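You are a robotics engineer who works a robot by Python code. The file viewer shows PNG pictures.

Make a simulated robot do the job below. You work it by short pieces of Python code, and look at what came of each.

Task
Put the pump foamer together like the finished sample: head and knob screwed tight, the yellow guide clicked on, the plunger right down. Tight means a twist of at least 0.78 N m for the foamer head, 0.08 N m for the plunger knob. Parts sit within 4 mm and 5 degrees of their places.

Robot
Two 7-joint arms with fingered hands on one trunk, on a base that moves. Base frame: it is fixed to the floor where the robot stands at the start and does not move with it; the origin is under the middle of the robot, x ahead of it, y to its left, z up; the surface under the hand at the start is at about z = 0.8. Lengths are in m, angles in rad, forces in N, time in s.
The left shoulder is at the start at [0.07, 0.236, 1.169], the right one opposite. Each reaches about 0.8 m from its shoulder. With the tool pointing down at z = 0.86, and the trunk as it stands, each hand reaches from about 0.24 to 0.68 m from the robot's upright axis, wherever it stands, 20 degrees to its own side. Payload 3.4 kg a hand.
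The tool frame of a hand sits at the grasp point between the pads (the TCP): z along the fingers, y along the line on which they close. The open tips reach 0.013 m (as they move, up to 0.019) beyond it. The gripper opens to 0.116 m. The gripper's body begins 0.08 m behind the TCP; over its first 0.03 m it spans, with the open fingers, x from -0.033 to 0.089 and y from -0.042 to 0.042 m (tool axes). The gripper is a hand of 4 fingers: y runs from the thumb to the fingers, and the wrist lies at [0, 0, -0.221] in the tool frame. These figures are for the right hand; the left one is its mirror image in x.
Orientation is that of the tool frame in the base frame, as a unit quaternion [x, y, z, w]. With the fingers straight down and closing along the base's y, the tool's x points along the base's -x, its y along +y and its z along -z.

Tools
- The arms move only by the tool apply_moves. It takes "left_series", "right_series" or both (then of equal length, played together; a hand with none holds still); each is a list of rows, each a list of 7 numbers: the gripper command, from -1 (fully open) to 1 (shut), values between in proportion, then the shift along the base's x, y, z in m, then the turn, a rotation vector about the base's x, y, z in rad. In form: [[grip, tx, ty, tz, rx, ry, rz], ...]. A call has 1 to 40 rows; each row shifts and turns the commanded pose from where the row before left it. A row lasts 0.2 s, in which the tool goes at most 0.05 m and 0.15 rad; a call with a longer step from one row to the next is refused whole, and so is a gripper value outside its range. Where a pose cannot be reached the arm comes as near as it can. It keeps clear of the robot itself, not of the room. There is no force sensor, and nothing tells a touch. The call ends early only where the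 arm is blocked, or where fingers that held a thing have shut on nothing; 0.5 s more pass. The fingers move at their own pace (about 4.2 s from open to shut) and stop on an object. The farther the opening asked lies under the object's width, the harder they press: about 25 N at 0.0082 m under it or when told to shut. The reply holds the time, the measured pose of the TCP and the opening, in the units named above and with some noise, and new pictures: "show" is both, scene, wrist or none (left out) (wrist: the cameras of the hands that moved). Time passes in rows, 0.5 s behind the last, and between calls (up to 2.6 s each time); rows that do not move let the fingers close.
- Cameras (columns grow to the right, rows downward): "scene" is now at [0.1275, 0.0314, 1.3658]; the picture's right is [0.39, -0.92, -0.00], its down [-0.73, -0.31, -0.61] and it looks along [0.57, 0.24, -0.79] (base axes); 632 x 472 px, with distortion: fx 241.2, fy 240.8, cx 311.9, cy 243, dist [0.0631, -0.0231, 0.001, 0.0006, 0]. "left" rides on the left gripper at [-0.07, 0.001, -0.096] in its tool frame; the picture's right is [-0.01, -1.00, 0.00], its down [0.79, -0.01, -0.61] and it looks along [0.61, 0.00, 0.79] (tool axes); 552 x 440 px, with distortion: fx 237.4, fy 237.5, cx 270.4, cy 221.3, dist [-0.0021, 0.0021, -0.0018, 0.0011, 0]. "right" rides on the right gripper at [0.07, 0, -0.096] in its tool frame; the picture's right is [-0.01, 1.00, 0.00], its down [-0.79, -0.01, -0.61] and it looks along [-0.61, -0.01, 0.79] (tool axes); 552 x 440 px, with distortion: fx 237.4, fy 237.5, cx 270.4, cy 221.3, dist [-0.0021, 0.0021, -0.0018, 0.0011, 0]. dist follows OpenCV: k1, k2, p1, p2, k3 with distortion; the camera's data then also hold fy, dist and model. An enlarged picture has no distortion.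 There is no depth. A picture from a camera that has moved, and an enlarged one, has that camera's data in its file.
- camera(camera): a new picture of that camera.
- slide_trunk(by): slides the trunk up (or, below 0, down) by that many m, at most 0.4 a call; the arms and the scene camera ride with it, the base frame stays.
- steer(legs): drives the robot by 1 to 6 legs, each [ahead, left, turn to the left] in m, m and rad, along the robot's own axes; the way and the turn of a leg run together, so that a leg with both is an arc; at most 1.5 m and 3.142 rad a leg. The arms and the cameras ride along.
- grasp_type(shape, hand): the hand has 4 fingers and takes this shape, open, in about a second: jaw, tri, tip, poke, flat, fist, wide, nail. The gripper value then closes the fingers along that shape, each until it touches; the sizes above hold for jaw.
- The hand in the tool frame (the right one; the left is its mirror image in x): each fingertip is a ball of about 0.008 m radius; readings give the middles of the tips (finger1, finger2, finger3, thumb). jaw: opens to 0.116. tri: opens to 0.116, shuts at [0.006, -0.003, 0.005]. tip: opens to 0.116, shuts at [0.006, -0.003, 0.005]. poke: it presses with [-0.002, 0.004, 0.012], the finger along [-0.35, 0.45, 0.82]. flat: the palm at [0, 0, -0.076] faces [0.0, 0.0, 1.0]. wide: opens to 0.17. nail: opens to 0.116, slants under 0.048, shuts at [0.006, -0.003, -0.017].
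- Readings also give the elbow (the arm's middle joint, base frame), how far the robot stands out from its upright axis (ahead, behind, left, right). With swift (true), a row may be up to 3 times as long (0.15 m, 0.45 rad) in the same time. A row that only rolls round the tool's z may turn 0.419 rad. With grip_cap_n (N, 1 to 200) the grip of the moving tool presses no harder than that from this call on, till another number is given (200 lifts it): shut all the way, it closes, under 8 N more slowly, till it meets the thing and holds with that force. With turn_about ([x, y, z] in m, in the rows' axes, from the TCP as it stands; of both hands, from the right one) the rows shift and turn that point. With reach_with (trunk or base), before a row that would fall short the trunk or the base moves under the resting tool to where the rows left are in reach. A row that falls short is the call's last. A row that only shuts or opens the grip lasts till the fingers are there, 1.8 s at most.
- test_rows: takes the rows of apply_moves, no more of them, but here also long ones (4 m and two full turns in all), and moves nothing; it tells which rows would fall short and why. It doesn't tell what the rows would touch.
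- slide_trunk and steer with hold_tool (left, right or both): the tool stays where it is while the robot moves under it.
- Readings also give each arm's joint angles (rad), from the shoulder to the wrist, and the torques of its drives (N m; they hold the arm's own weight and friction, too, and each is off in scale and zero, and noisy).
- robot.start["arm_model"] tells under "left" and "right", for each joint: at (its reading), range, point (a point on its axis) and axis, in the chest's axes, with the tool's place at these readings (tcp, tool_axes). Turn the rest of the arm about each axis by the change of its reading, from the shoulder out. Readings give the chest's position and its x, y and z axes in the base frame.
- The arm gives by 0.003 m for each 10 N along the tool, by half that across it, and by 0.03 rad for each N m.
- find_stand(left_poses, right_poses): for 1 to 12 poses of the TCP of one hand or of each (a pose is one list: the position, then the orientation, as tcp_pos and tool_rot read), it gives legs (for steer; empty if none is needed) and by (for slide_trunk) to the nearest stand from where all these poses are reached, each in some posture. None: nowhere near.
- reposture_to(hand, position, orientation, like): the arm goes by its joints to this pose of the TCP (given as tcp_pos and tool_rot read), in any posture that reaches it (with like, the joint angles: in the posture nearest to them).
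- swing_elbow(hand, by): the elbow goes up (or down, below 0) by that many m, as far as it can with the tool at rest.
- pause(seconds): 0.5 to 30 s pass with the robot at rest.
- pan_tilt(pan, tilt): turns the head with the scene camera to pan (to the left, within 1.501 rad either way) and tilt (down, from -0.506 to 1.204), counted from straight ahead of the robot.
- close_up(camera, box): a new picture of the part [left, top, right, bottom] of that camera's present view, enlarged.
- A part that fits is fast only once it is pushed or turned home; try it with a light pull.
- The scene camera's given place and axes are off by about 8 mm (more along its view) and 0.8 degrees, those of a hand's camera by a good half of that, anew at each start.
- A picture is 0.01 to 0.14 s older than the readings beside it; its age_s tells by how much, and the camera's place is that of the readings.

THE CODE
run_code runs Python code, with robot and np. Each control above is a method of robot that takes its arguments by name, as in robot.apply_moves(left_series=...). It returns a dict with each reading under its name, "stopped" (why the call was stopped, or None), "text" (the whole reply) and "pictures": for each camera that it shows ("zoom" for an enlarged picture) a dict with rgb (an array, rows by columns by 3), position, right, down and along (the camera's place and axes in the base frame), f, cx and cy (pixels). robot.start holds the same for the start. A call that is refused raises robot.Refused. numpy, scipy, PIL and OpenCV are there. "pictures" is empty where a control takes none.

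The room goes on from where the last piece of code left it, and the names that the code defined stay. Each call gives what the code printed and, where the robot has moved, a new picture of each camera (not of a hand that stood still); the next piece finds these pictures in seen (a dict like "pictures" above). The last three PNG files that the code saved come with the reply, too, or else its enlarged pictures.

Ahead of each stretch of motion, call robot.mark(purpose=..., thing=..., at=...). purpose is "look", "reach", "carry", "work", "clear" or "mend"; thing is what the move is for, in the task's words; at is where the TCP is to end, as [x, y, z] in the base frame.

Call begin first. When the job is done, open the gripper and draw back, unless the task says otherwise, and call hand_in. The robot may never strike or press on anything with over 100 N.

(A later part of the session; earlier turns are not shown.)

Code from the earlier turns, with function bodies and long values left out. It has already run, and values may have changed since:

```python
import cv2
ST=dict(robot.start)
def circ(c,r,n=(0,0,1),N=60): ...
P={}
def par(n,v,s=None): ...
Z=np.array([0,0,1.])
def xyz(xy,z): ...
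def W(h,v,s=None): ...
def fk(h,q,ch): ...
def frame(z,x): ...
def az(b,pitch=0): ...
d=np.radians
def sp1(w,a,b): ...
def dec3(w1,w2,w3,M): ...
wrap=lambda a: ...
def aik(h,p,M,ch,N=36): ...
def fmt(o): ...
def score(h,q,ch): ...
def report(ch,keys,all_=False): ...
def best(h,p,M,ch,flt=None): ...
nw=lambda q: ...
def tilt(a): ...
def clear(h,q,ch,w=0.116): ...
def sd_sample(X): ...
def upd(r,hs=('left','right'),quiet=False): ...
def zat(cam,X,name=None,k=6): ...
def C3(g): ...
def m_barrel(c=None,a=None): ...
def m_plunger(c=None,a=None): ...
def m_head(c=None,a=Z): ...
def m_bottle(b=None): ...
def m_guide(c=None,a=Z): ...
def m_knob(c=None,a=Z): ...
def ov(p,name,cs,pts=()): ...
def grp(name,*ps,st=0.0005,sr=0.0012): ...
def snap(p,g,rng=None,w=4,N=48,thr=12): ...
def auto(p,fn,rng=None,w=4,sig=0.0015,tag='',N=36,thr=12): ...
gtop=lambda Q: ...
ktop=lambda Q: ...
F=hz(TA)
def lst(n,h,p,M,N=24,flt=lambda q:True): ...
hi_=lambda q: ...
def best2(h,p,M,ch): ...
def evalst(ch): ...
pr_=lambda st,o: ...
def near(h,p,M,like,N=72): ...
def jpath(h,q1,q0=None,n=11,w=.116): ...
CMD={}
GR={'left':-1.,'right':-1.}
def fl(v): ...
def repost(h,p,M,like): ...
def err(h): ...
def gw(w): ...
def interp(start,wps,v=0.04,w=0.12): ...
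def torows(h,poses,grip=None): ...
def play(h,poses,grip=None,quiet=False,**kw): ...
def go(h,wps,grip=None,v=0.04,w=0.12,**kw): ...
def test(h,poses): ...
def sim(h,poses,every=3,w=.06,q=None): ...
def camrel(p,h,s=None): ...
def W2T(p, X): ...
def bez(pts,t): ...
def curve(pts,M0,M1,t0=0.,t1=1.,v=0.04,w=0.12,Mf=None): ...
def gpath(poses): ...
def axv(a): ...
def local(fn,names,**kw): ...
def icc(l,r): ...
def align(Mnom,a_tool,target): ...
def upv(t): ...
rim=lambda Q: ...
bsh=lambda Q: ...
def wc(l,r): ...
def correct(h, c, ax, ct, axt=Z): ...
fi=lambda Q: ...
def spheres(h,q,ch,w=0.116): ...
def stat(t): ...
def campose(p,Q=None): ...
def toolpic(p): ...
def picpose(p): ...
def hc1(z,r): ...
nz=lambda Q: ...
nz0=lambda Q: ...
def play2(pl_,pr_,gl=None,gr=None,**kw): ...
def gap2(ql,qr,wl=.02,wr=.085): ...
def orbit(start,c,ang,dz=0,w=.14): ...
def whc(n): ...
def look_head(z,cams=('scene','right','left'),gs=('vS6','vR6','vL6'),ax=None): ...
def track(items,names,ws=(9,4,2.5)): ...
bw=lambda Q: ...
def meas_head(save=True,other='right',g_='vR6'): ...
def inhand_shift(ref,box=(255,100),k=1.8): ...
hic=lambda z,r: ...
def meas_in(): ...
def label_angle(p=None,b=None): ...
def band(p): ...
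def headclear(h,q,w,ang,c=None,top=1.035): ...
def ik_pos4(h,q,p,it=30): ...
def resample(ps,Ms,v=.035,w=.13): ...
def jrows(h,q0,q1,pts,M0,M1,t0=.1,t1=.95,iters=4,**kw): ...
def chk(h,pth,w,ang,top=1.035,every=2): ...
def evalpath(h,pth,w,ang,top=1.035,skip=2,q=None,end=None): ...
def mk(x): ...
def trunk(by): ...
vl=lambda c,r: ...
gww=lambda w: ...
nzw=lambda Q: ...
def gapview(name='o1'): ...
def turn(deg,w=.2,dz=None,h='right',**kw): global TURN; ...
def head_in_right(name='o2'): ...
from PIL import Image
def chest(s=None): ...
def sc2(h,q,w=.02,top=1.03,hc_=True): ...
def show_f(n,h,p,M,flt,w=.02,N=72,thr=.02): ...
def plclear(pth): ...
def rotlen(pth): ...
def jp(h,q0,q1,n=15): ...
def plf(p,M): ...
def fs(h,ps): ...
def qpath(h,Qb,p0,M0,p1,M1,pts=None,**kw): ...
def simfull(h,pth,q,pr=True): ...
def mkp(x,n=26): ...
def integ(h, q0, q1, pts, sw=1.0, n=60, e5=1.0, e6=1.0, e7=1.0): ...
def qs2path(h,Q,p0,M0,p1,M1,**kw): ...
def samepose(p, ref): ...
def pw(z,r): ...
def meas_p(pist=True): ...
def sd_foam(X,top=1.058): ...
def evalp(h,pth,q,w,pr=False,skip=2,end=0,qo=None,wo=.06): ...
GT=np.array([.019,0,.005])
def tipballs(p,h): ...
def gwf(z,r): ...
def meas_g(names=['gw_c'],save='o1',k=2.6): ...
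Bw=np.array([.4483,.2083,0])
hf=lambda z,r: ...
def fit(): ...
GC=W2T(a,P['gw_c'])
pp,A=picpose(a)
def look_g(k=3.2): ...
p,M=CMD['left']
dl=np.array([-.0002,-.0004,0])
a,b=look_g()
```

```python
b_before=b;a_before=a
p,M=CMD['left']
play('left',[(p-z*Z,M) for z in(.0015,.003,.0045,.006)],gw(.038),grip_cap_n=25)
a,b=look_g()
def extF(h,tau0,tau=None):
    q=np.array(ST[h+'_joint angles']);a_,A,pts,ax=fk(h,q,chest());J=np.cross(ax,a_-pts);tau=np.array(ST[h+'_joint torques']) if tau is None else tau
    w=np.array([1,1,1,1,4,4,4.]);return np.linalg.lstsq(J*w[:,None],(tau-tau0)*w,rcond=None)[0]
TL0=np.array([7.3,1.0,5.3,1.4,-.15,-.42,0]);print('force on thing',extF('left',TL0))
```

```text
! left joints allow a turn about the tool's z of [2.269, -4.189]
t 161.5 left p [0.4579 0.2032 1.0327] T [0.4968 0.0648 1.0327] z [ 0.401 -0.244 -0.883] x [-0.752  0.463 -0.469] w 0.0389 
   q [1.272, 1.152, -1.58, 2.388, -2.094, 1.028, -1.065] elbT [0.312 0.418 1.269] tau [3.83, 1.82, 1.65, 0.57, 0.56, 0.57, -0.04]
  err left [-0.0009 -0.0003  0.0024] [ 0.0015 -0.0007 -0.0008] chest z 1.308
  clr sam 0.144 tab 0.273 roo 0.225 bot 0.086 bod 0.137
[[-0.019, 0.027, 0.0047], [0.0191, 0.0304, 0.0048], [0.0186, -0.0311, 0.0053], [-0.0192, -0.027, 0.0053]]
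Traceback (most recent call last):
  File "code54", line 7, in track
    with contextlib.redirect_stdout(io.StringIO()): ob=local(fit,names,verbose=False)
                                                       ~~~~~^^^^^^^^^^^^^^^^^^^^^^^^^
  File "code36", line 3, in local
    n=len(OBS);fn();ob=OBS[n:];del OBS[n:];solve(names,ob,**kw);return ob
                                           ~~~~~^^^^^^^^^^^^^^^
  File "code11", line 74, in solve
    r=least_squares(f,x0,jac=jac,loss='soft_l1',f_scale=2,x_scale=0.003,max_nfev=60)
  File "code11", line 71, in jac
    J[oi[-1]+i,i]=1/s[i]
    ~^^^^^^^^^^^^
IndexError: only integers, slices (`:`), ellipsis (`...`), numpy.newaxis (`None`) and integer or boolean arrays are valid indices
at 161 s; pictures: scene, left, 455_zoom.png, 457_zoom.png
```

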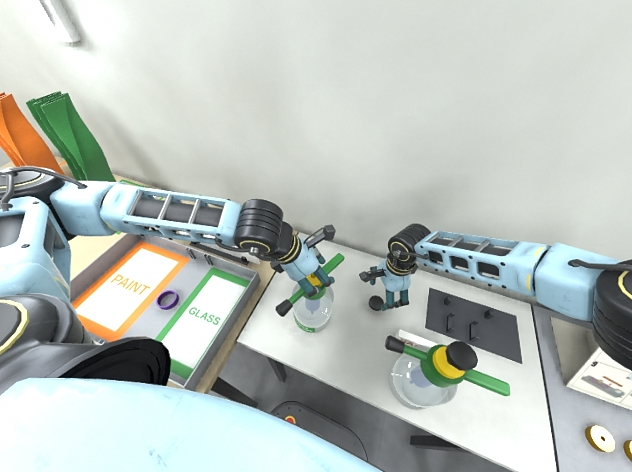

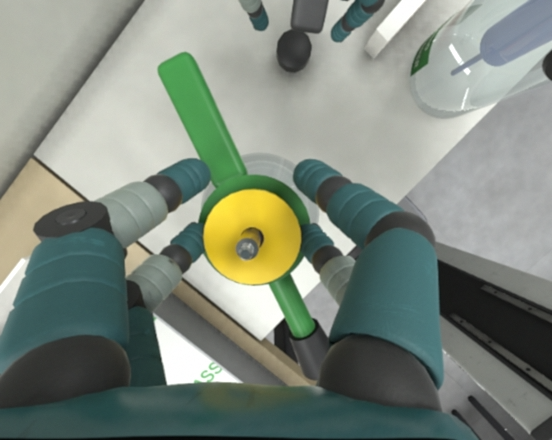

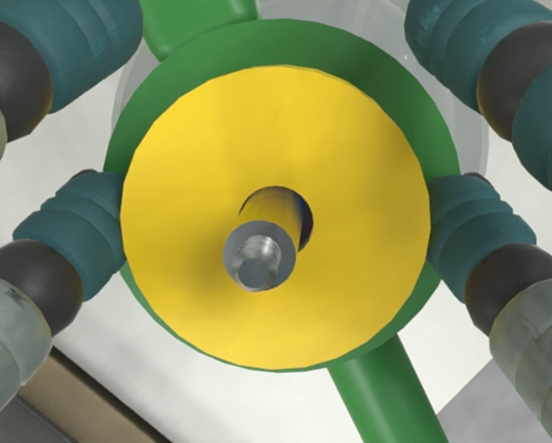

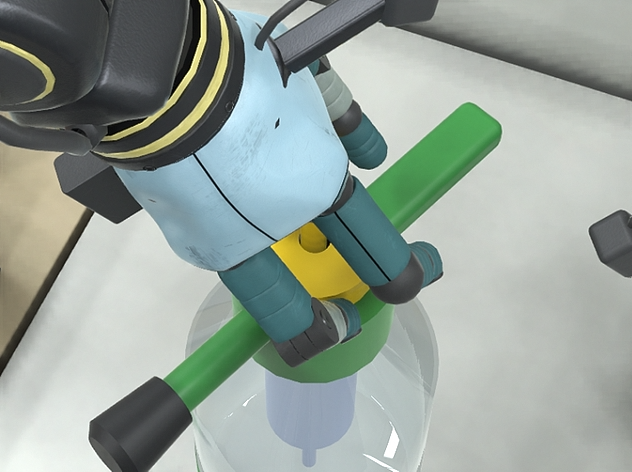

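```python
def extF(h,tau0,tau=None):
    q=np.array(ST[h+'_joint angles']);a_,A,pts,ax=fk(h,q,chest());J=np.cross(ax,a_-pts);tau=np.array(ST[h+'_joint torques']) if tau is None else tau
    w=np.array([1,1,1,1,4,4,4.]);return np.linalg.lstsq(J*w[:,None],(tau-tau0)*w,rcond=None)[0]
TL0=np.array([7.3,1.0,5.3,1.4,-.15,-.42,0]);print('force on thing',extF('left',TL0))
def rel_g(a,init):
    # guide top and cap top, each from its own outline in one hand picture
    par('gq',init+[0,0,1.0305],.02);par('hq',init+[0,0,1.0133],.02)
    e=track([(a,lambda Q:(Q['gq'],Z,.02490),[(-160,-20),(110,160)],.0007)],['gq'],(9,4,3));e2=track([(a,lambda Q:(Q['hq'],Z,.0329),[(25,85),(130,160),(-150,-125),(-50,-30)],.0007)],['hq'],(5,3,2))
    print(e,e2,P['gq'],P['hq'],'guide top over cap top',P['gq']-P['hq'])
a=zat('left',W('left',GT),'a',k=3.2);b=zat('scene',Bw+1.03*Z,'b',k=6)
rel_g(a_before,np.array([.4486,.209,0]));rel_g(a,np.array([.447,.209,0]))
ov(a,'o1',[circ(P['gq'],.025,Z,48),circ(P['hq'],.033,Z,48)])
Image.fromarray(np.hstack([cv2.resize(x['rgb'][200:400,240:400],None,fx=4,fy=4,interpolation=cv2.INTER_CUBIC) for x in(b_before,b)])).save('c.png')
print(P['s_gt']-P['s_hb']-P['h_cap'],b['cx'],b['cy'],b_before['cx'],b_before['cy'])
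sm=zat('scene',xyz(P['s0'],1.03),'sm',k=6)
```

```text
force on thing [-1.7508  0.2134 -9.3088]
2.16 0.43 [0.4486 0.2094 1.0309] [0.4486 0.2088 1.014 ] guide top over cap top [-0.      0.0006  0.0169]
1.95 0.44 [0.4471 0.2097 1.0304] [0.4471 0.2092 1.0135] guide top over cap top [0.     0.0005 0.0169]
0.01643904407367608 306.3 41.8 306.2 38.0
at 161 s; pictures: o1.png, c.png, sm.png
```

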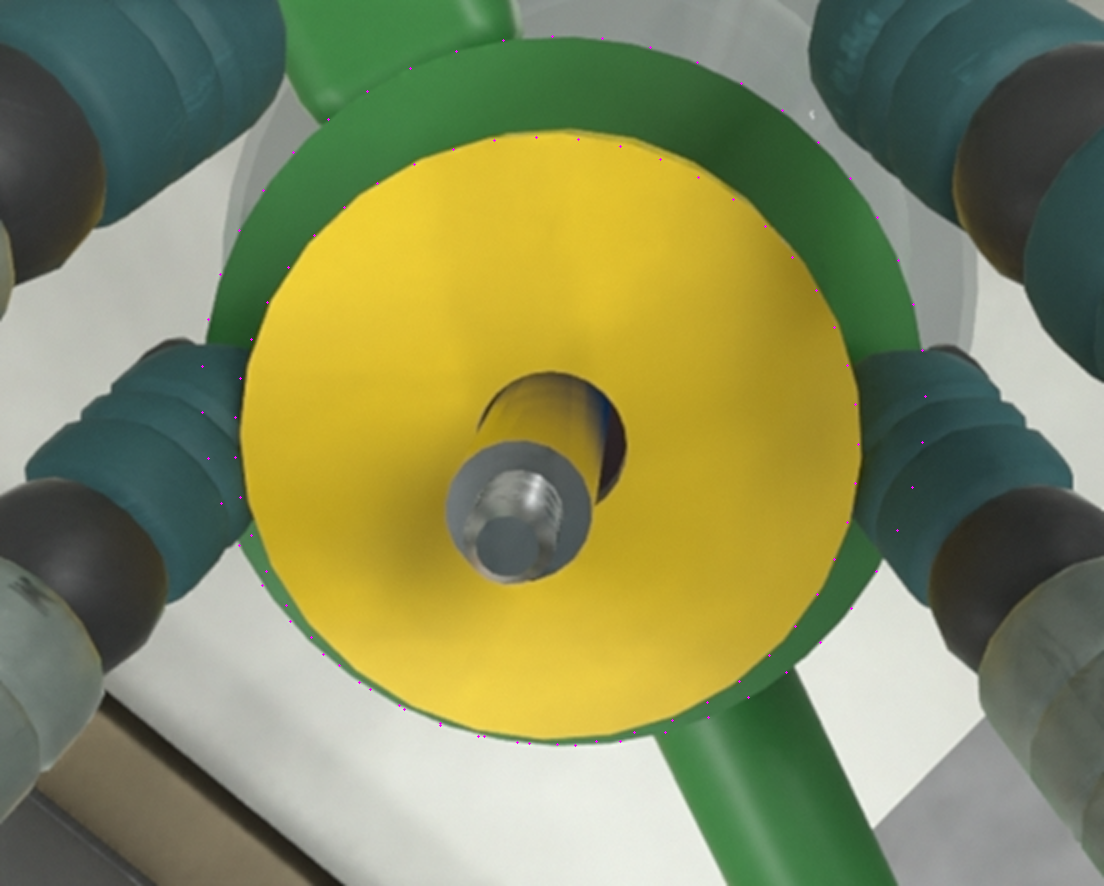

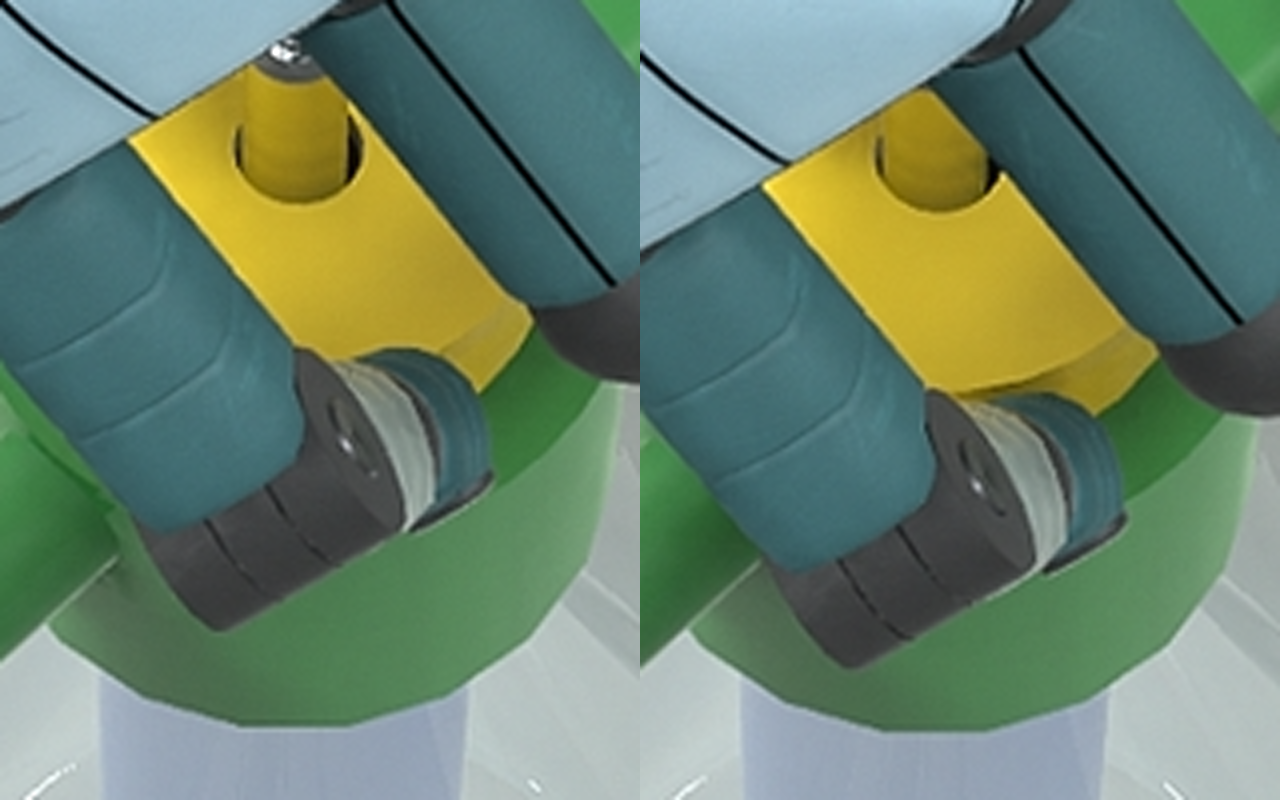

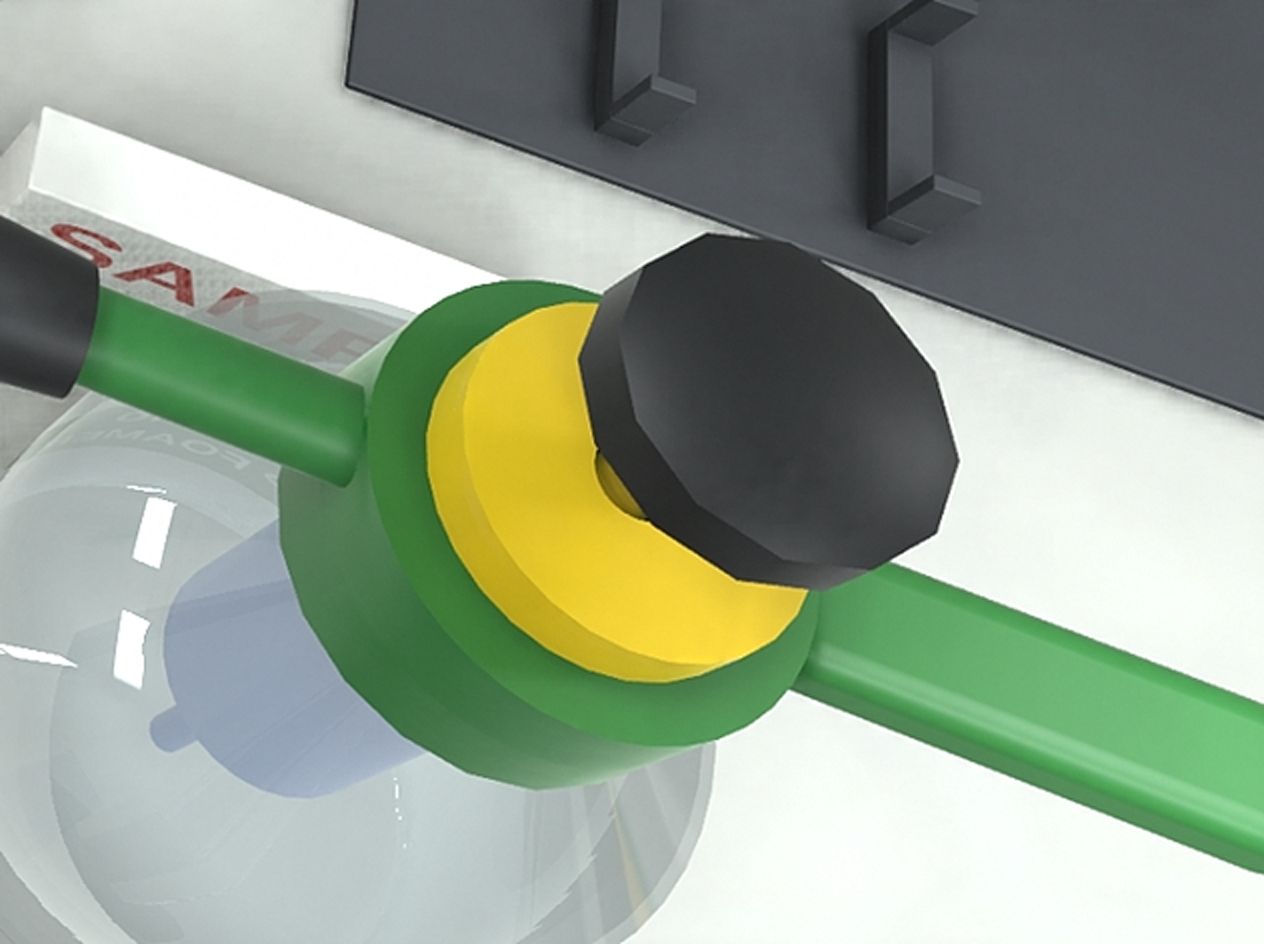

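```python
b_before=b;a_before=a
p,M=CMD['left'];PG0=p.copy()
play('left',[(p+z*Z,M) for z in(.002,.004,.006,.008)])
a=zat('left',W('left',GT),'a',k=3.2);b=zat('scene',Bw+1.03*Z,'b',k=6)
print('force on thing',extF('left',TL0))
Image.fromarray(np.hstack([cv2.resize(x['rgb'][200:400,240:400],None,fx=4,fy=4,interpolation=cv2.INTER_CUBIC) for x in(b_before,b)])).save('c.png');print(b['cx'],b['cy'],b_before['cx'],b_before['cy'])
```

```text
! left joints allow a turn about the tool's z of [1.92, -4.189]
t 162.9 left p [0.4601 0.2031 1.0363] T [0.4988 0.064  1.0363] z [ 0.404 -0.249 -0.88 ] x [-0.751  0.46  -0.474] w 0.0376 
   q [1.279, 1.154, -1.571, 2.393, -2.082, 1.035, -1.063] elbT [0.311 0.42  1.265] tau [8.67, 1.62, 6.76, 2.12, -0.25, -0.69, 0.02]
  err left [ 0.0013 -0.0004 -0.002 ] [-0.0039 -0.0037 -0.0001] chest z 1.3078
  clr sam 0.148 tab 0.277 roo 0.226 bot 0.090 bod 0.137
force on thing [-1.496   0.9129  5.6362]
303.6 39.8 306.3 41.8
at 163 s; pictures: scene, left, a.png, b.png, c.png
```

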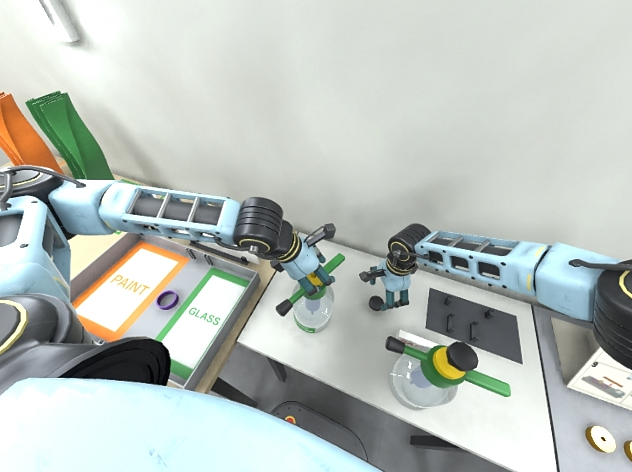

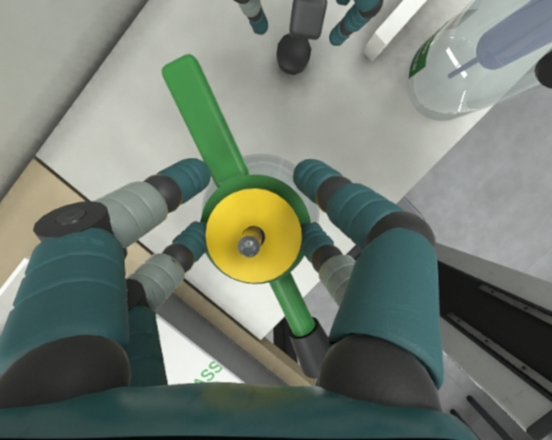

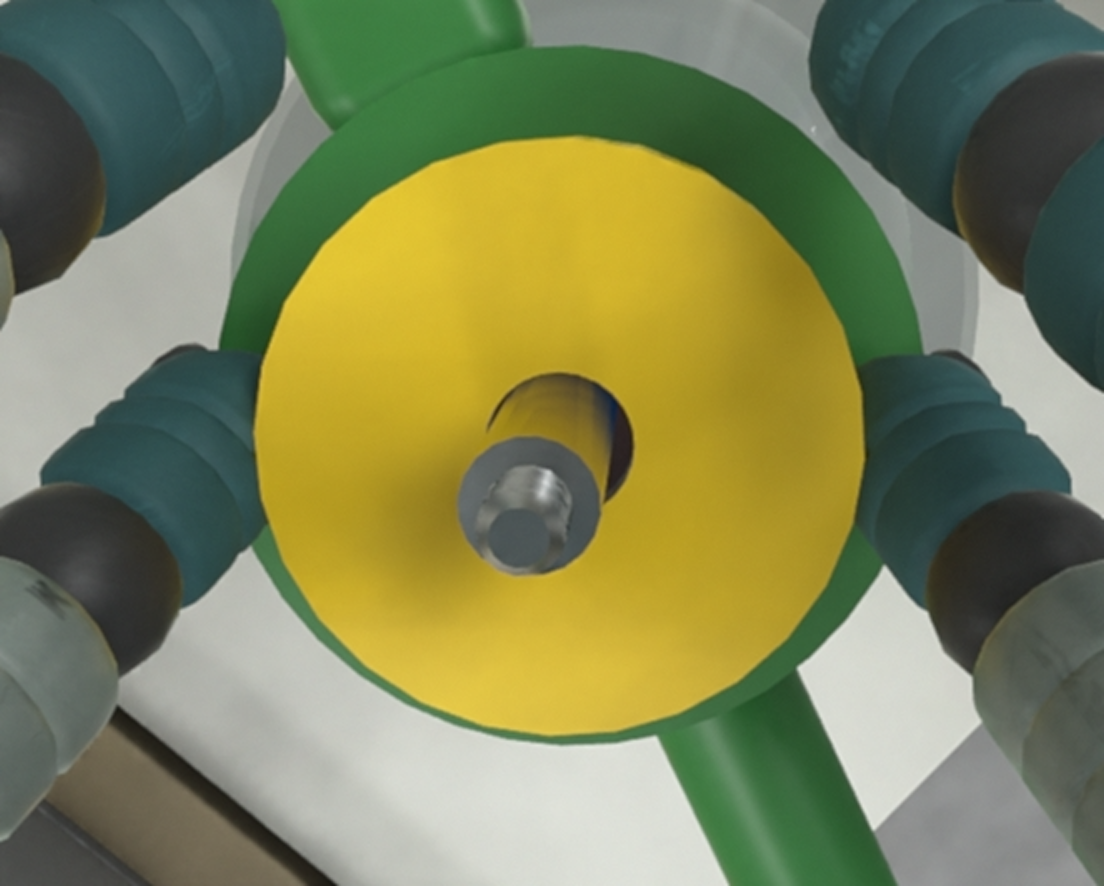

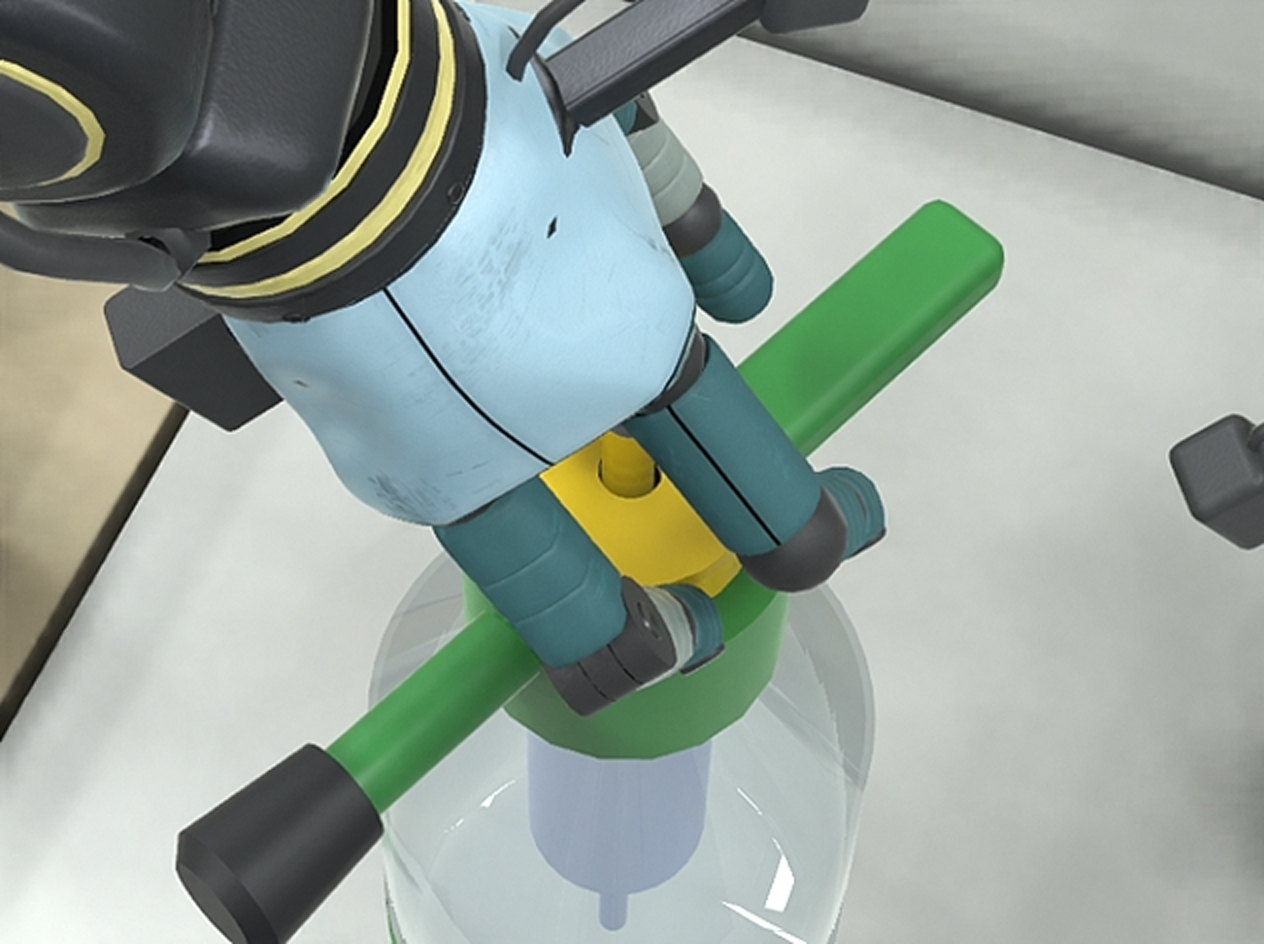

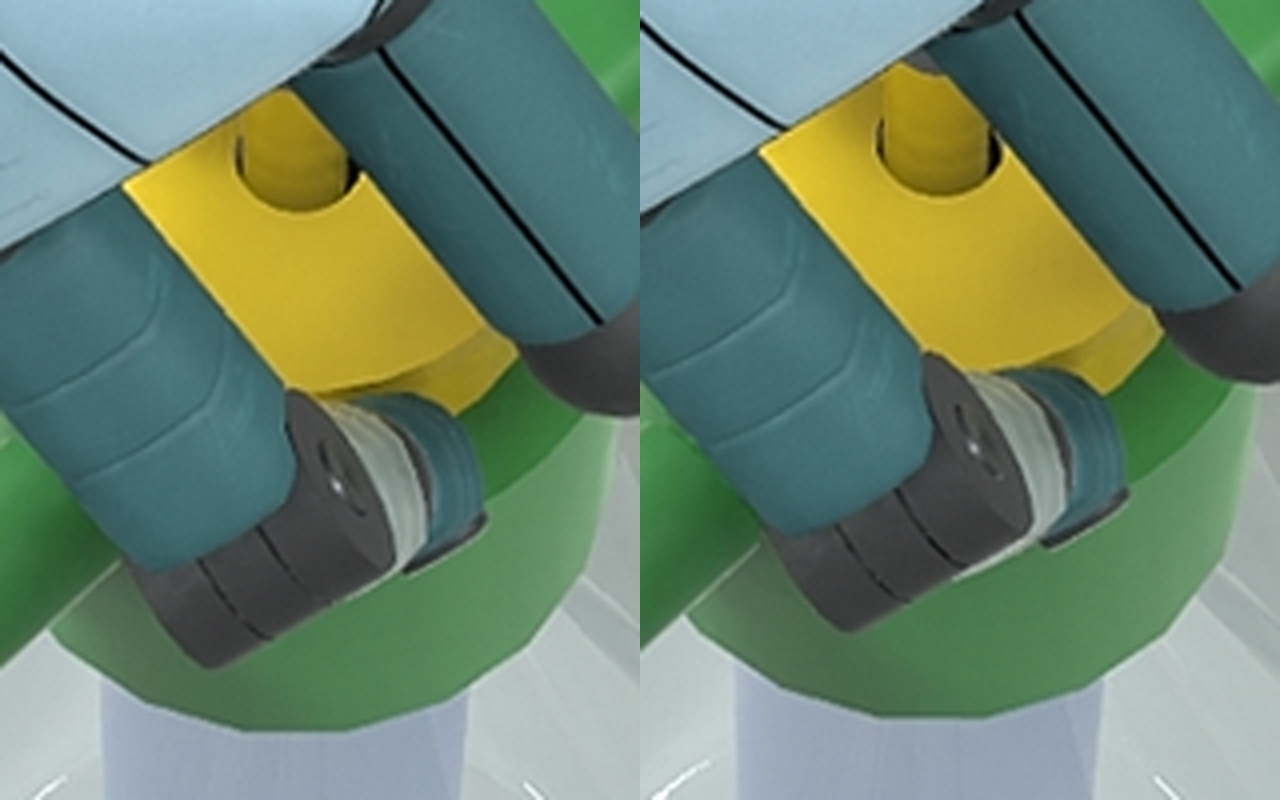

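```python
p,M=CMD['left'];p1=p-.004*Z
robot.mark(purpose='clear',thing='yellow guide',at=fl(p1+.03*Z))
play('left',[(p-.002*Z,M),(p1,M),(p1,M)],[GR['left'],GR['left'],gw(.06)])
h='left';q0=np.array(ST[h+'_joint angles']);p0,M0=CMD[h];res=[]
fam=sorted([q for q in aik(h,p0,M0,chest(),48) if q[5]>0],key=lambda q:np.linalg.norm(q-q0))[:4]
for A_ in(-45,-52):
  Ml=frame(az(d(A_),0),-Z);pl_=Bw+1.068*Z-.095*Ml[:,2]
  q1=near(h,pl_,Ml,np.array([1.1,1.6,-2.1,2.3,-1.9,-.9,-1.9]));print(q1)
  pts=[p0,p0+.05*Z,pl_+.03*Z+.04*Ml[:,2],pl_]
  for sw in(.1,1):
    for e5,e6,e7 in((1,1,1),(1,1.3,1)):
      Q=integ(h,q0,q1,pts,sw,e5=e5,e6=e6,e7=e7);pth=qs2path(h,Q,p0,M0,pl_,Ml,v=.02,w=.12)
      o=[evalp(h,pth,q,.06,skip=3) for q in [q0]+fam];res.append(pth)
      print(len(res)-1,sw,e5,e6,e7,len(pth),round(rotlen(pth),2),Q[:,3].max().round(2),np.round([m for m,q in o],3),np.round(o[0][1],2),robot.test_rows(left_series=torows(h,pth+[(pl_+.09*Ml[:,2],Ml)]))['text'][:90].split('\n')[0])
  pth=curve(pts,M0,Ml,.15,1,.02,.12);res.append(pth);o=[evalp(h,pth,q,.06,skip=3) for q in [q0]+fam];print(len(res)-1,'geo',round(rotlen(pth),2),np.round([m for m,q in o],3),np.round(o[0][1],2),robot.test_rows(left_series=torows(h,pth+[(pl_+.09*Ml[:,2],Ml)]))['text'][:90].split('\n')[0])
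a=zat('left',W('left',GT),'a',k=2.6);b=zat('scene',Bw+1.03*Z,'b',k=6)
```

```text
! left joints allow a turn about the tool's z of [1.92, -4.189]
t 164.9 left p [0.459  0.2033 1.0331] T [0.4978 0.0645 1.0331] z [ 0.401 -0.249 -0.881] x [-0.751  0.462 -0.472] w 0.0587 
   q [1.272, 1.154, -1.576, 2.389, -2.091, 1.03, -1.065] elbT [0.308 0.419 1.266] tau [7.04, 1.33, 5.2, 1.53, -0.12, -0.36, 0.0]
  err left [ 0.0002 -0.0002 -0.0012] [-0.0029 -0.002  -0.0021] chest z 1.3078
  clr sam 0.138 tab 0.274 roo 0.218 bot 0.087 bod 0.138
[ 1.1857  1.7353 -2.3601  2.3435 -2.2166 -0.8073 -1.8172]
0 0.1 1 1 1 11 1.07 2.54 [-1 -1 -1 -1 -1] [ 1.19  1.5  -1.61  2.48 -2.06  0.48 -1.35] left hand would fall short: row 5, 6, 7, 8, 9 (row 5: joint 4 at its end (1 is at the shou
1 0.1 1 1.3 1 11 1.09 2.58 [-1 -1 -1 -1 -1] [ 1.25  1.4  -1.58  2.48 -2.07  0.7  -1.31] left hand would fall short: row 4, 5, 6, 7, 8, 9, 10, 11, 12 (row 4: joint 4 at its end (1
2 1 1 1 1 11 1.08 2.55 [-1 -1 -1 -1 -1] [ 1.19  1.5  -1.61  2.48 -2.06  0.47 -1.35] left hand would fall short: row 5, 6, 7, 8, 9 (row 5: joint 4 at its end (1 is at the shou
3 1 1 1.3 1 11 1.11 2.59 [-1 -1 -1 -1 -1] [ 1.25  1.41 -1.58  2.48 -2.08  0.69 -1.31] left hand would fall short: row 4, 5, 6, 7, 8, 9, 10, 11, 12 (row 4: joint 4 at its end (1
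4 geo 1.08 [-1 -1 -1 -1 -1] [ 1.29  1.33 -1.55  2.48 -2.06  0.88 -1.12] left hand would fall short: row 3, 4, 5, 6, 7, 8, 9, 10, 11, 12, 13 (row 3: joint 4 at its
[ 0.7316  1.7026 -1.8344  2.2583 -2.3444 -0.8438 -1.604 ]
5 0.1 1 1 1 11 1.05 2.54 [-1 -1 -1 -1 -1] [ 1.19  1.49 -1.6   2.48 -2.09  0.48 -1.28] left hand would fall short: row 5, 6 (row 5: joint 4 at its end (1 is at the shoulder); sh
6 0.1 1 1.3 1 11 1.06 2.58 [-1 -1 -1 -1 -1] [ 1.24  1.4  -1.58  2.48 -2.1   0.7  -1.26] left hand would fall short: row 4, 5, 6, 7, 8, 9, 10 (row 4: joint 4 at its end (1 is at t
7 1 1 1 1 11 1.04 2.54 [-1 -1 -1 -1 -1] [ 1.18  1.49 -1.6   2.48 -2.1   0.49 -1.28] left hand would fall short: row 5, 6 (row 5: joint 4 at its end (1 is at the shoulder); sh
8 1 1 1.3 1 11 1.06 2.58 [-1 -1 -1 -1 -1] [ 1.24  1.4  -1.58  2.48 -2.1   0.7  -1.25] left hand would fall short: row 4, 5, 6, 7, 8, 9, 10 (row 4: joint 4 at its end (1 is at t
9 geo 1.08 [-1 -1 -1 -1 -1] [ 1.29  1.34 -1.54  2.48 -2.03  0.87 -1.16] left hand would fall short: row 4, 5, 6, 7, 8, 9, 10, 11, 12, 13 (row 4: joint 4 at its en
at 165 s; pictures: scene, left, a.png, b.png
```

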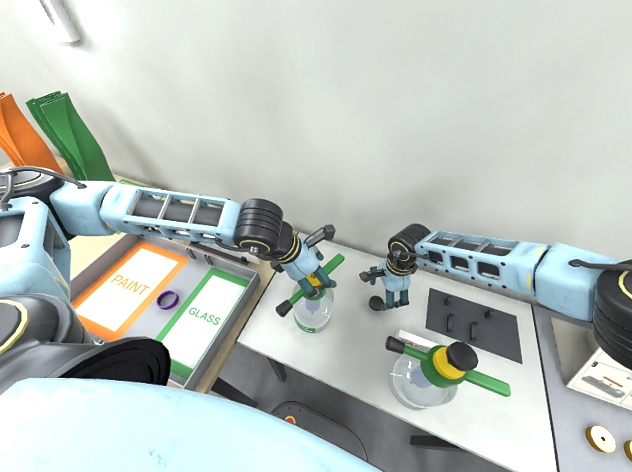

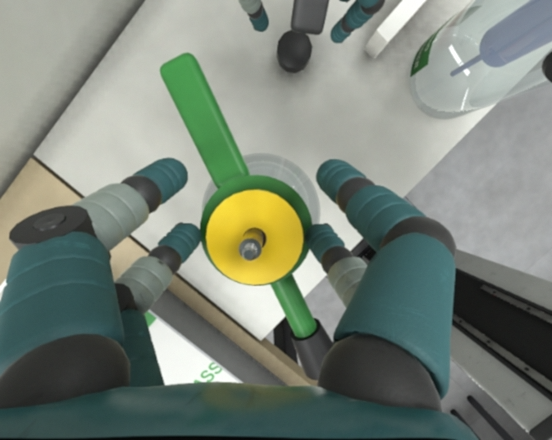

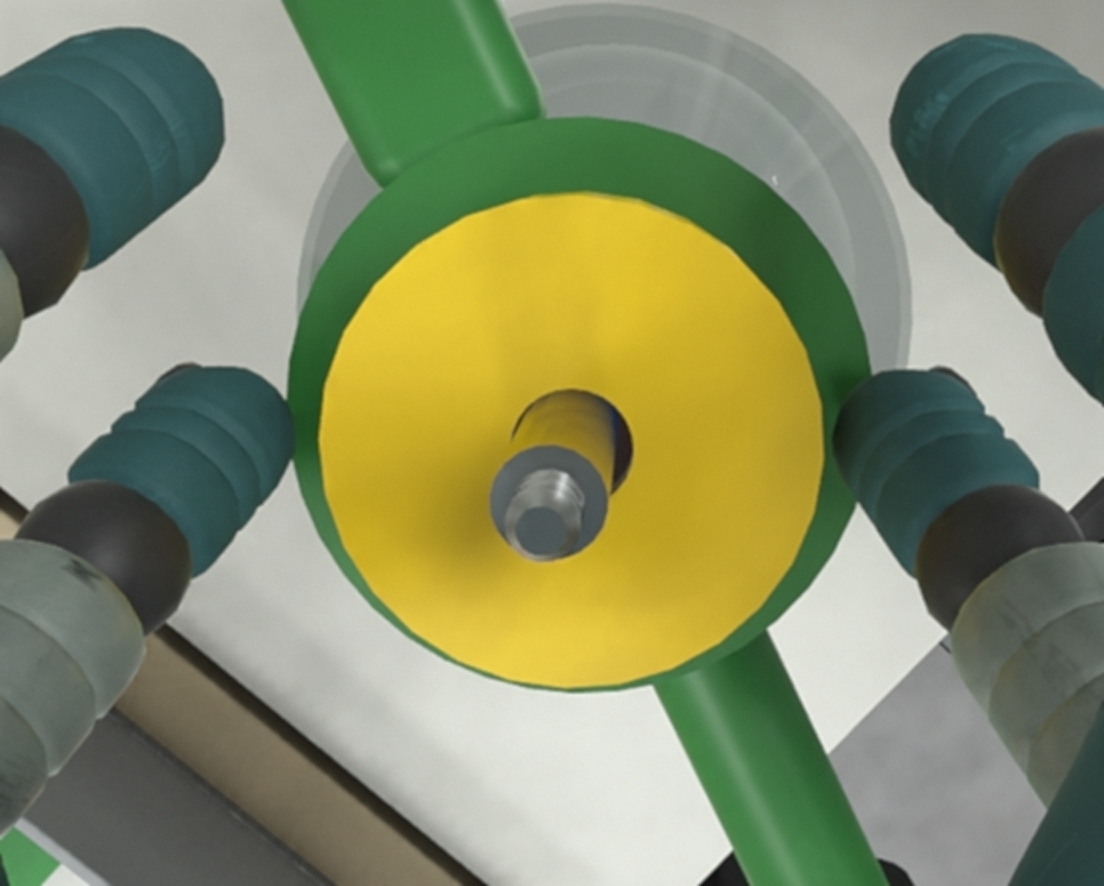

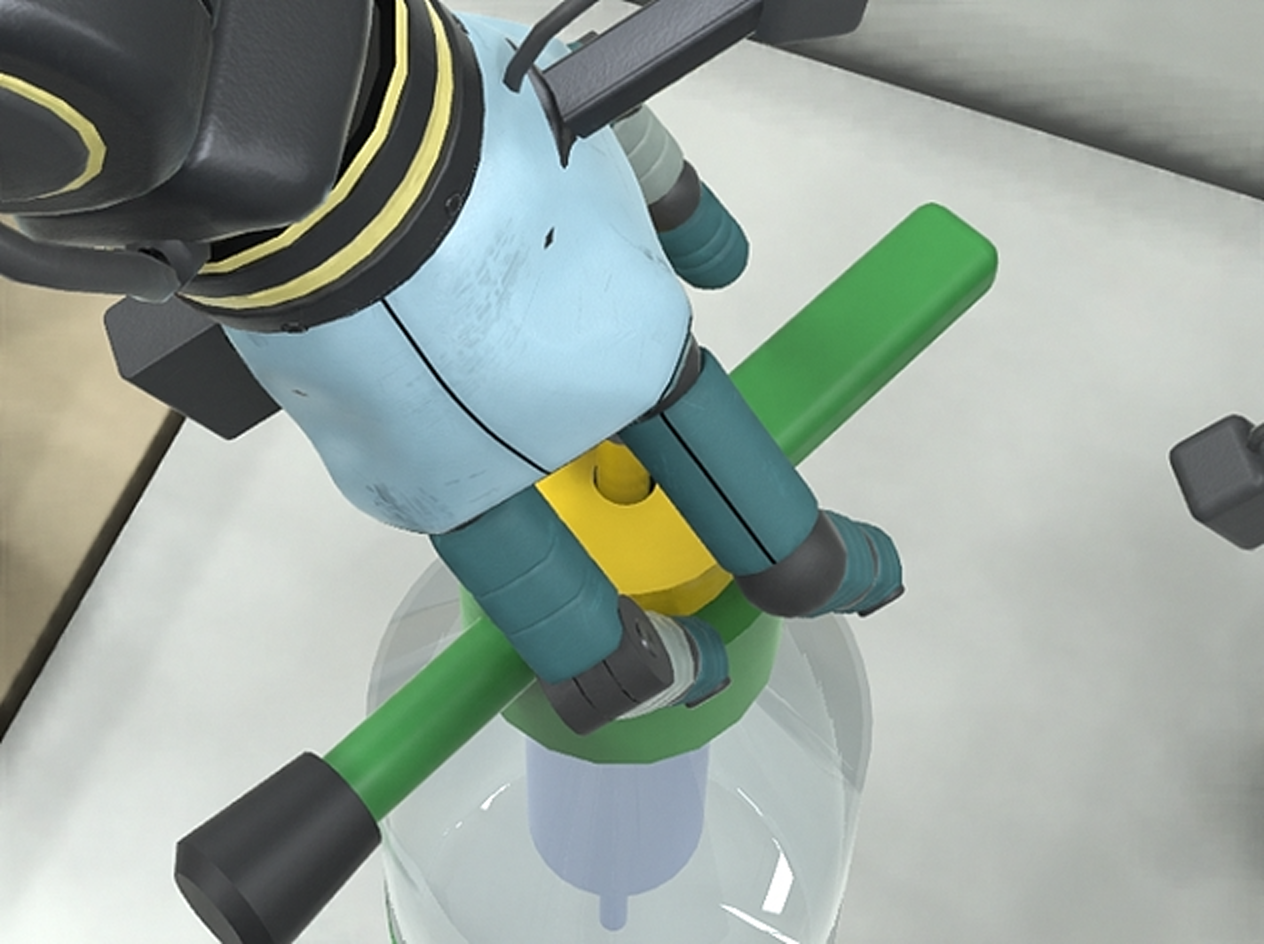

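```python
res=[]
for A_ in(-48,-54):
  Ml=frame(az(d(A_),0),-Z);pl_=Bw+1.068*Z-.095*Ml[:,2]
  q1=near(h,pl_,Ml,np.array([1.1,1.6,-2.2,2.3,-2.2,-.9,-1.8]));print(q1)
  pts=[p0,p0+.035*Z+.005*F,Bw+1.06*Z+.015*F,pl_+.07*Ml[:,2]+.015*F,pl_]
  for sw in(.1,1):
    for e5,e6,e7 in((1,1,1),(1,.85,1)):
      Q=integ(h,q0,q1,pts,sw,e5=e5,e6=e6,e7=e7);pth=qs2path(h,Q,p0,M0,pl_,Ml,v=.02,w=.12)
      o=[evalp(h,pth,q,.06,skip=3) for q in [q0]+fam];res.append(pth)
      print(len(res)-1,sw,e5,e6,e7,len(pth),round(rotlen(pth),2),Q[:,3].max().round(2),np.round([m for m,q in o],3),np.round(o[0][1],2),robot.test_rows(left_series=torows(h,pth+[(pl_+.09*Ml[:,2],Ml)]))['text'][:90].split('\n')[0])
  pth=curve(pts,M0,Ml,.08,.9,.02,.12);res.append(pth);o=[evalp(h,pth,q,.06,skip=3) for q in [q0]+fam];print(len(res)-1,'geo',round(rotlen(pth),2),np.round([m for m,q in o],3),np.round(o[0][1],2),robot.test_rows(left_series=torows(h,pth+[(pl_+.09*Ml[:,2],Ml)]))['text'][:90].split('\n')[0])
pe,Me=res[0][-1];evalp(h,res[0]+interp((pe,Me),[(pe+.09*Me[:,2],Me)],.03),q0,.06,True)
```

```text
[ 0.9603  1.7155 -2.106   2.3088 -2.2641 -0.8252 -1.729 ]
0 0.1 1 1 1 12 1.06 2.45 [0.012 0.012 0.012 0.012 0.012] [ 0.83  1.71 -1.99  2.31 -2.24 -0.84 -1.74] every row is in reach
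1 0.1 1 0.85 1 12 1.07 2.44 [0.013 0.013 0.013 0.013 0.013] [ 0.8   1.71 -1.96  2.31 -2.24 -0.84 -1.75] every row is in reach
2 1 1 1 1 12 1.06 2.45 [0.012 0.012 0.012 0.012 0.012] [ 0.83  1.71 -1.98  2.31 -2.24 -0.84 -1.75] every row is in reach
3 1 1 0.85 1 12 1.07 2.44 [0.012 0.012 0.013 0.012 0.013] [ 0.81  1.71 -1.96  2.31 -2.24 -0.84 -1.75] every row is in reach
4 geo 1.08 [-1 -1 -1 -1 -1] [ 1.18  1.41 -1.6   2.48 -2.32  0.6  -1.06] left hand would fall short: row 12, 13 (row 12: joint 1, 5 at its end (1 is at the shoulde
[ 0.8836  1.7058 -1.9494  2.2313 -2.4258 -0.8336 -1.5113]
5 0.1 1 1 1 12 1.04 2.45 [0.012 0.012 0.012 0.012 0.012] [ 0.84  1.7  -1.91  2.23 -2.42 -0.84 -1.52] every row is in reach
6 0.1 1 0.85 1 12 1.05 2.44 [0.013 0.013 0.013 0.013 0.013] [ 0.84  1.7  -1.9   2.23 -2.42 -0.84 -1.52] every row is in reach
7 1 1 1 1 12 1.04 2.45 [0.012 0.012 0.012 0.012 0.012] [ 0.84  1.7  -1.91  2.23 -2.42 -0.84 -1.52] every row is in reach
8 1 1 0.85 1 12 1.05 2.44 [0.013 0.013 0.013 0.013 0.013] [ 0.84  1.7  -1.91  2.23 -2.42 -0.84 -1.52] every row is in reach
9 geo 1.09 [-1 -1 -1 -1 -1] [ 1.17  1.43 -1.59  2.48 -2.25  0.58 -1.13] left hand would fall short: row 12, 13 (row 12: joint 1, 5 at its end (1 is at the shoulde
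0  [0.499 0.065 1.04 ] [ 1.27  1.19 -1.57  2.4  -2.09  0.97 -1.09] elb [0.3  0.43 1.27] sam 0.140 roo 0.223 bod 0.139 foam 0.004 arm 0.071
1  [0.501 0.065 1.049] [ 1.24  1.28 -1.57  2.43 -2.1   0.81 -1.15] elb [0.28 0.44 1.27] sam 0.145 roo 0.228 bod 0.140 foam 0.007 arm 0.078
2  [0.501 0.067 1.055] [ 1.2   1.37 -1.58  2.44 -2.11  0.65 -1.21] elb [0.26 0.45 1.28] sam 0.150 roo 0.232 bod 0.143 foam 0.010 arm 0.085
3  [0.501 0.069 1.059] [ 1.16  1.44 -1.6   2.45 -2.13  0.47 -1.28] elb [0.24 0.45 1.28] sam 0.155 roo 0.227 bod 0.145 foam 0.012 arm 0.092
4  [0.499 0.074 1.062] [ 1.11  1.5  -1.63  2.44 -2.15  0.28 -1.34] elb [0.22 0.46 1.29] sam 0.161 roo 0.216 bod 0.147 foam 0.013 arm 0.100
5  [0.494 0.08  1.064] [ 1.07  1.56 -1.67  2.42 -2.16  0.09 -1.42] elb [0.21 0.46 1.29] sam 0.166 roo 0.204 bod 0.149 foam 0.014 arm 0.109
6  [0.487 0.088 1.065] [ 1.02  1.6  -1.73  2.4  -2.2  -0.11 -1.47] elb [0.2  0.46 1.29] sam 0.171 roo 0.190 bod 0.149 foam 0.017 arm 0.118
7  [0.475 0.099 1.066] [ 0.97  1.63 -1.79  2.38 -2.2  -0.32 -1.56] elb [0.19 0.46 1.3 ] sam 0.179 roo 0.177 bod 0.147 foam 0.024 arm 0.131
8  [0.461 0.112 1.067] [ 0.92  1.66 -1.86  2.35 -2.22 -0.5  -1.63] elb [0.18 0.46 1.3 ] sam 0.188 roo 0.165 bod 0.146 foam 0.024 arm 0.147
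9  [0.447 0.125 1.068] [ 0.88  1.68 -1.91  2.33 -2.23 -0.65 -1.68] elb [0.17 0.46 1.3 ] sam 0.198 roo 0.156 bod 0.136 foam 0.023 arm 0.162
10  [0.433 0.137 1.068] [ 0.85  1.7  -1.96  2.32 -2.24 -0.78 -1.72] elb [0.17 0.46 1.3 ] sam 0.209 roo 0.148 bod 0.124 foam 0.023 arm 0.179
11  [0.425 0.143 1.068] [ 0.83  1.71 -1.99  2.31 -2.24 -0.84 -1.74] elb [0.16 0.46 1.31] sam 0.215 roo 0.144 bod 0.119 foam 0.023 arm 0.187
12  [0.446 0.121 1.068] [ 0.87  1.62 -1.97  2.31 -2.13 -0.78 -1.83] elb [0.18 0.46 1.29] sam 0.192 roo 0.153 bod 0.134 foam 0.025 arm 0.158
13  [0.466 0.098 1.068] [ 0.9   1.52 -1.95  2.3  -2.   -0.72 -1.92] elb [0.21 0.46 1.27] sam 0.172 roo 0.156 bod 0.134 foam 0.019 arm 0.129
14  [0.486 0.076 1.068] [ 0.92  1.42 -1.92  2.28 -1.86 -0.68 -2.01] elb [0.23 0.45 1.26] sam 0.154 roo 0.158 bod 0.132 foam 0.005 arm 0.101
at 165 s; pictures: scene
```

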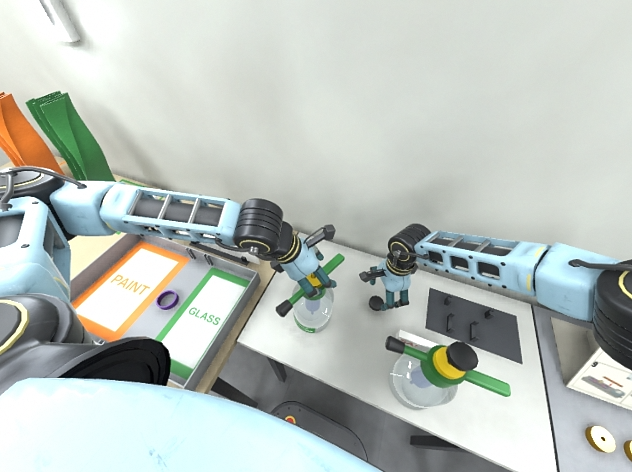

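```python
pth=res[6]
robot.mark(purpose='clear',thing='yellow guide',at=fl(pth[-1][0]))
play('left',pth,[gw(.06)]*8+[gw(.03)])
a=zat('left',Bw+1.025*Z,'a',k=4);b=zat('scene',Bw+1.02*Z,'b',k=6)
```

```text
! left joints allow a turn about the tool's z of [1.396, -4.538]
t 167.9 left p [0.371  0.2657 1.0678] T [0.4312 0.1494 1.0678] z [ 0.794 -0.608 -0.   ] x [-0.002 -0.002 -1.   ] w 0.0301 
   q [0.796, 1.7, -1.871, 2.231, -2.412, -0.843, -1.525] elbT [0.167 0.462 1.31 ] tau [1.63, 5.25, 3.22, 2.29, 0.02, -0.92, 0.04]
  err left [-0.0019 -0.0004 -0.0002] [-0.0022  0.0022  0.0006] chest z 1.3085
  clr sam 0.231 tab 0.201 roo 0.141 bot 0.140 bod 0.136
at 168 s; pictures: scene, left, a.png, b.png
```

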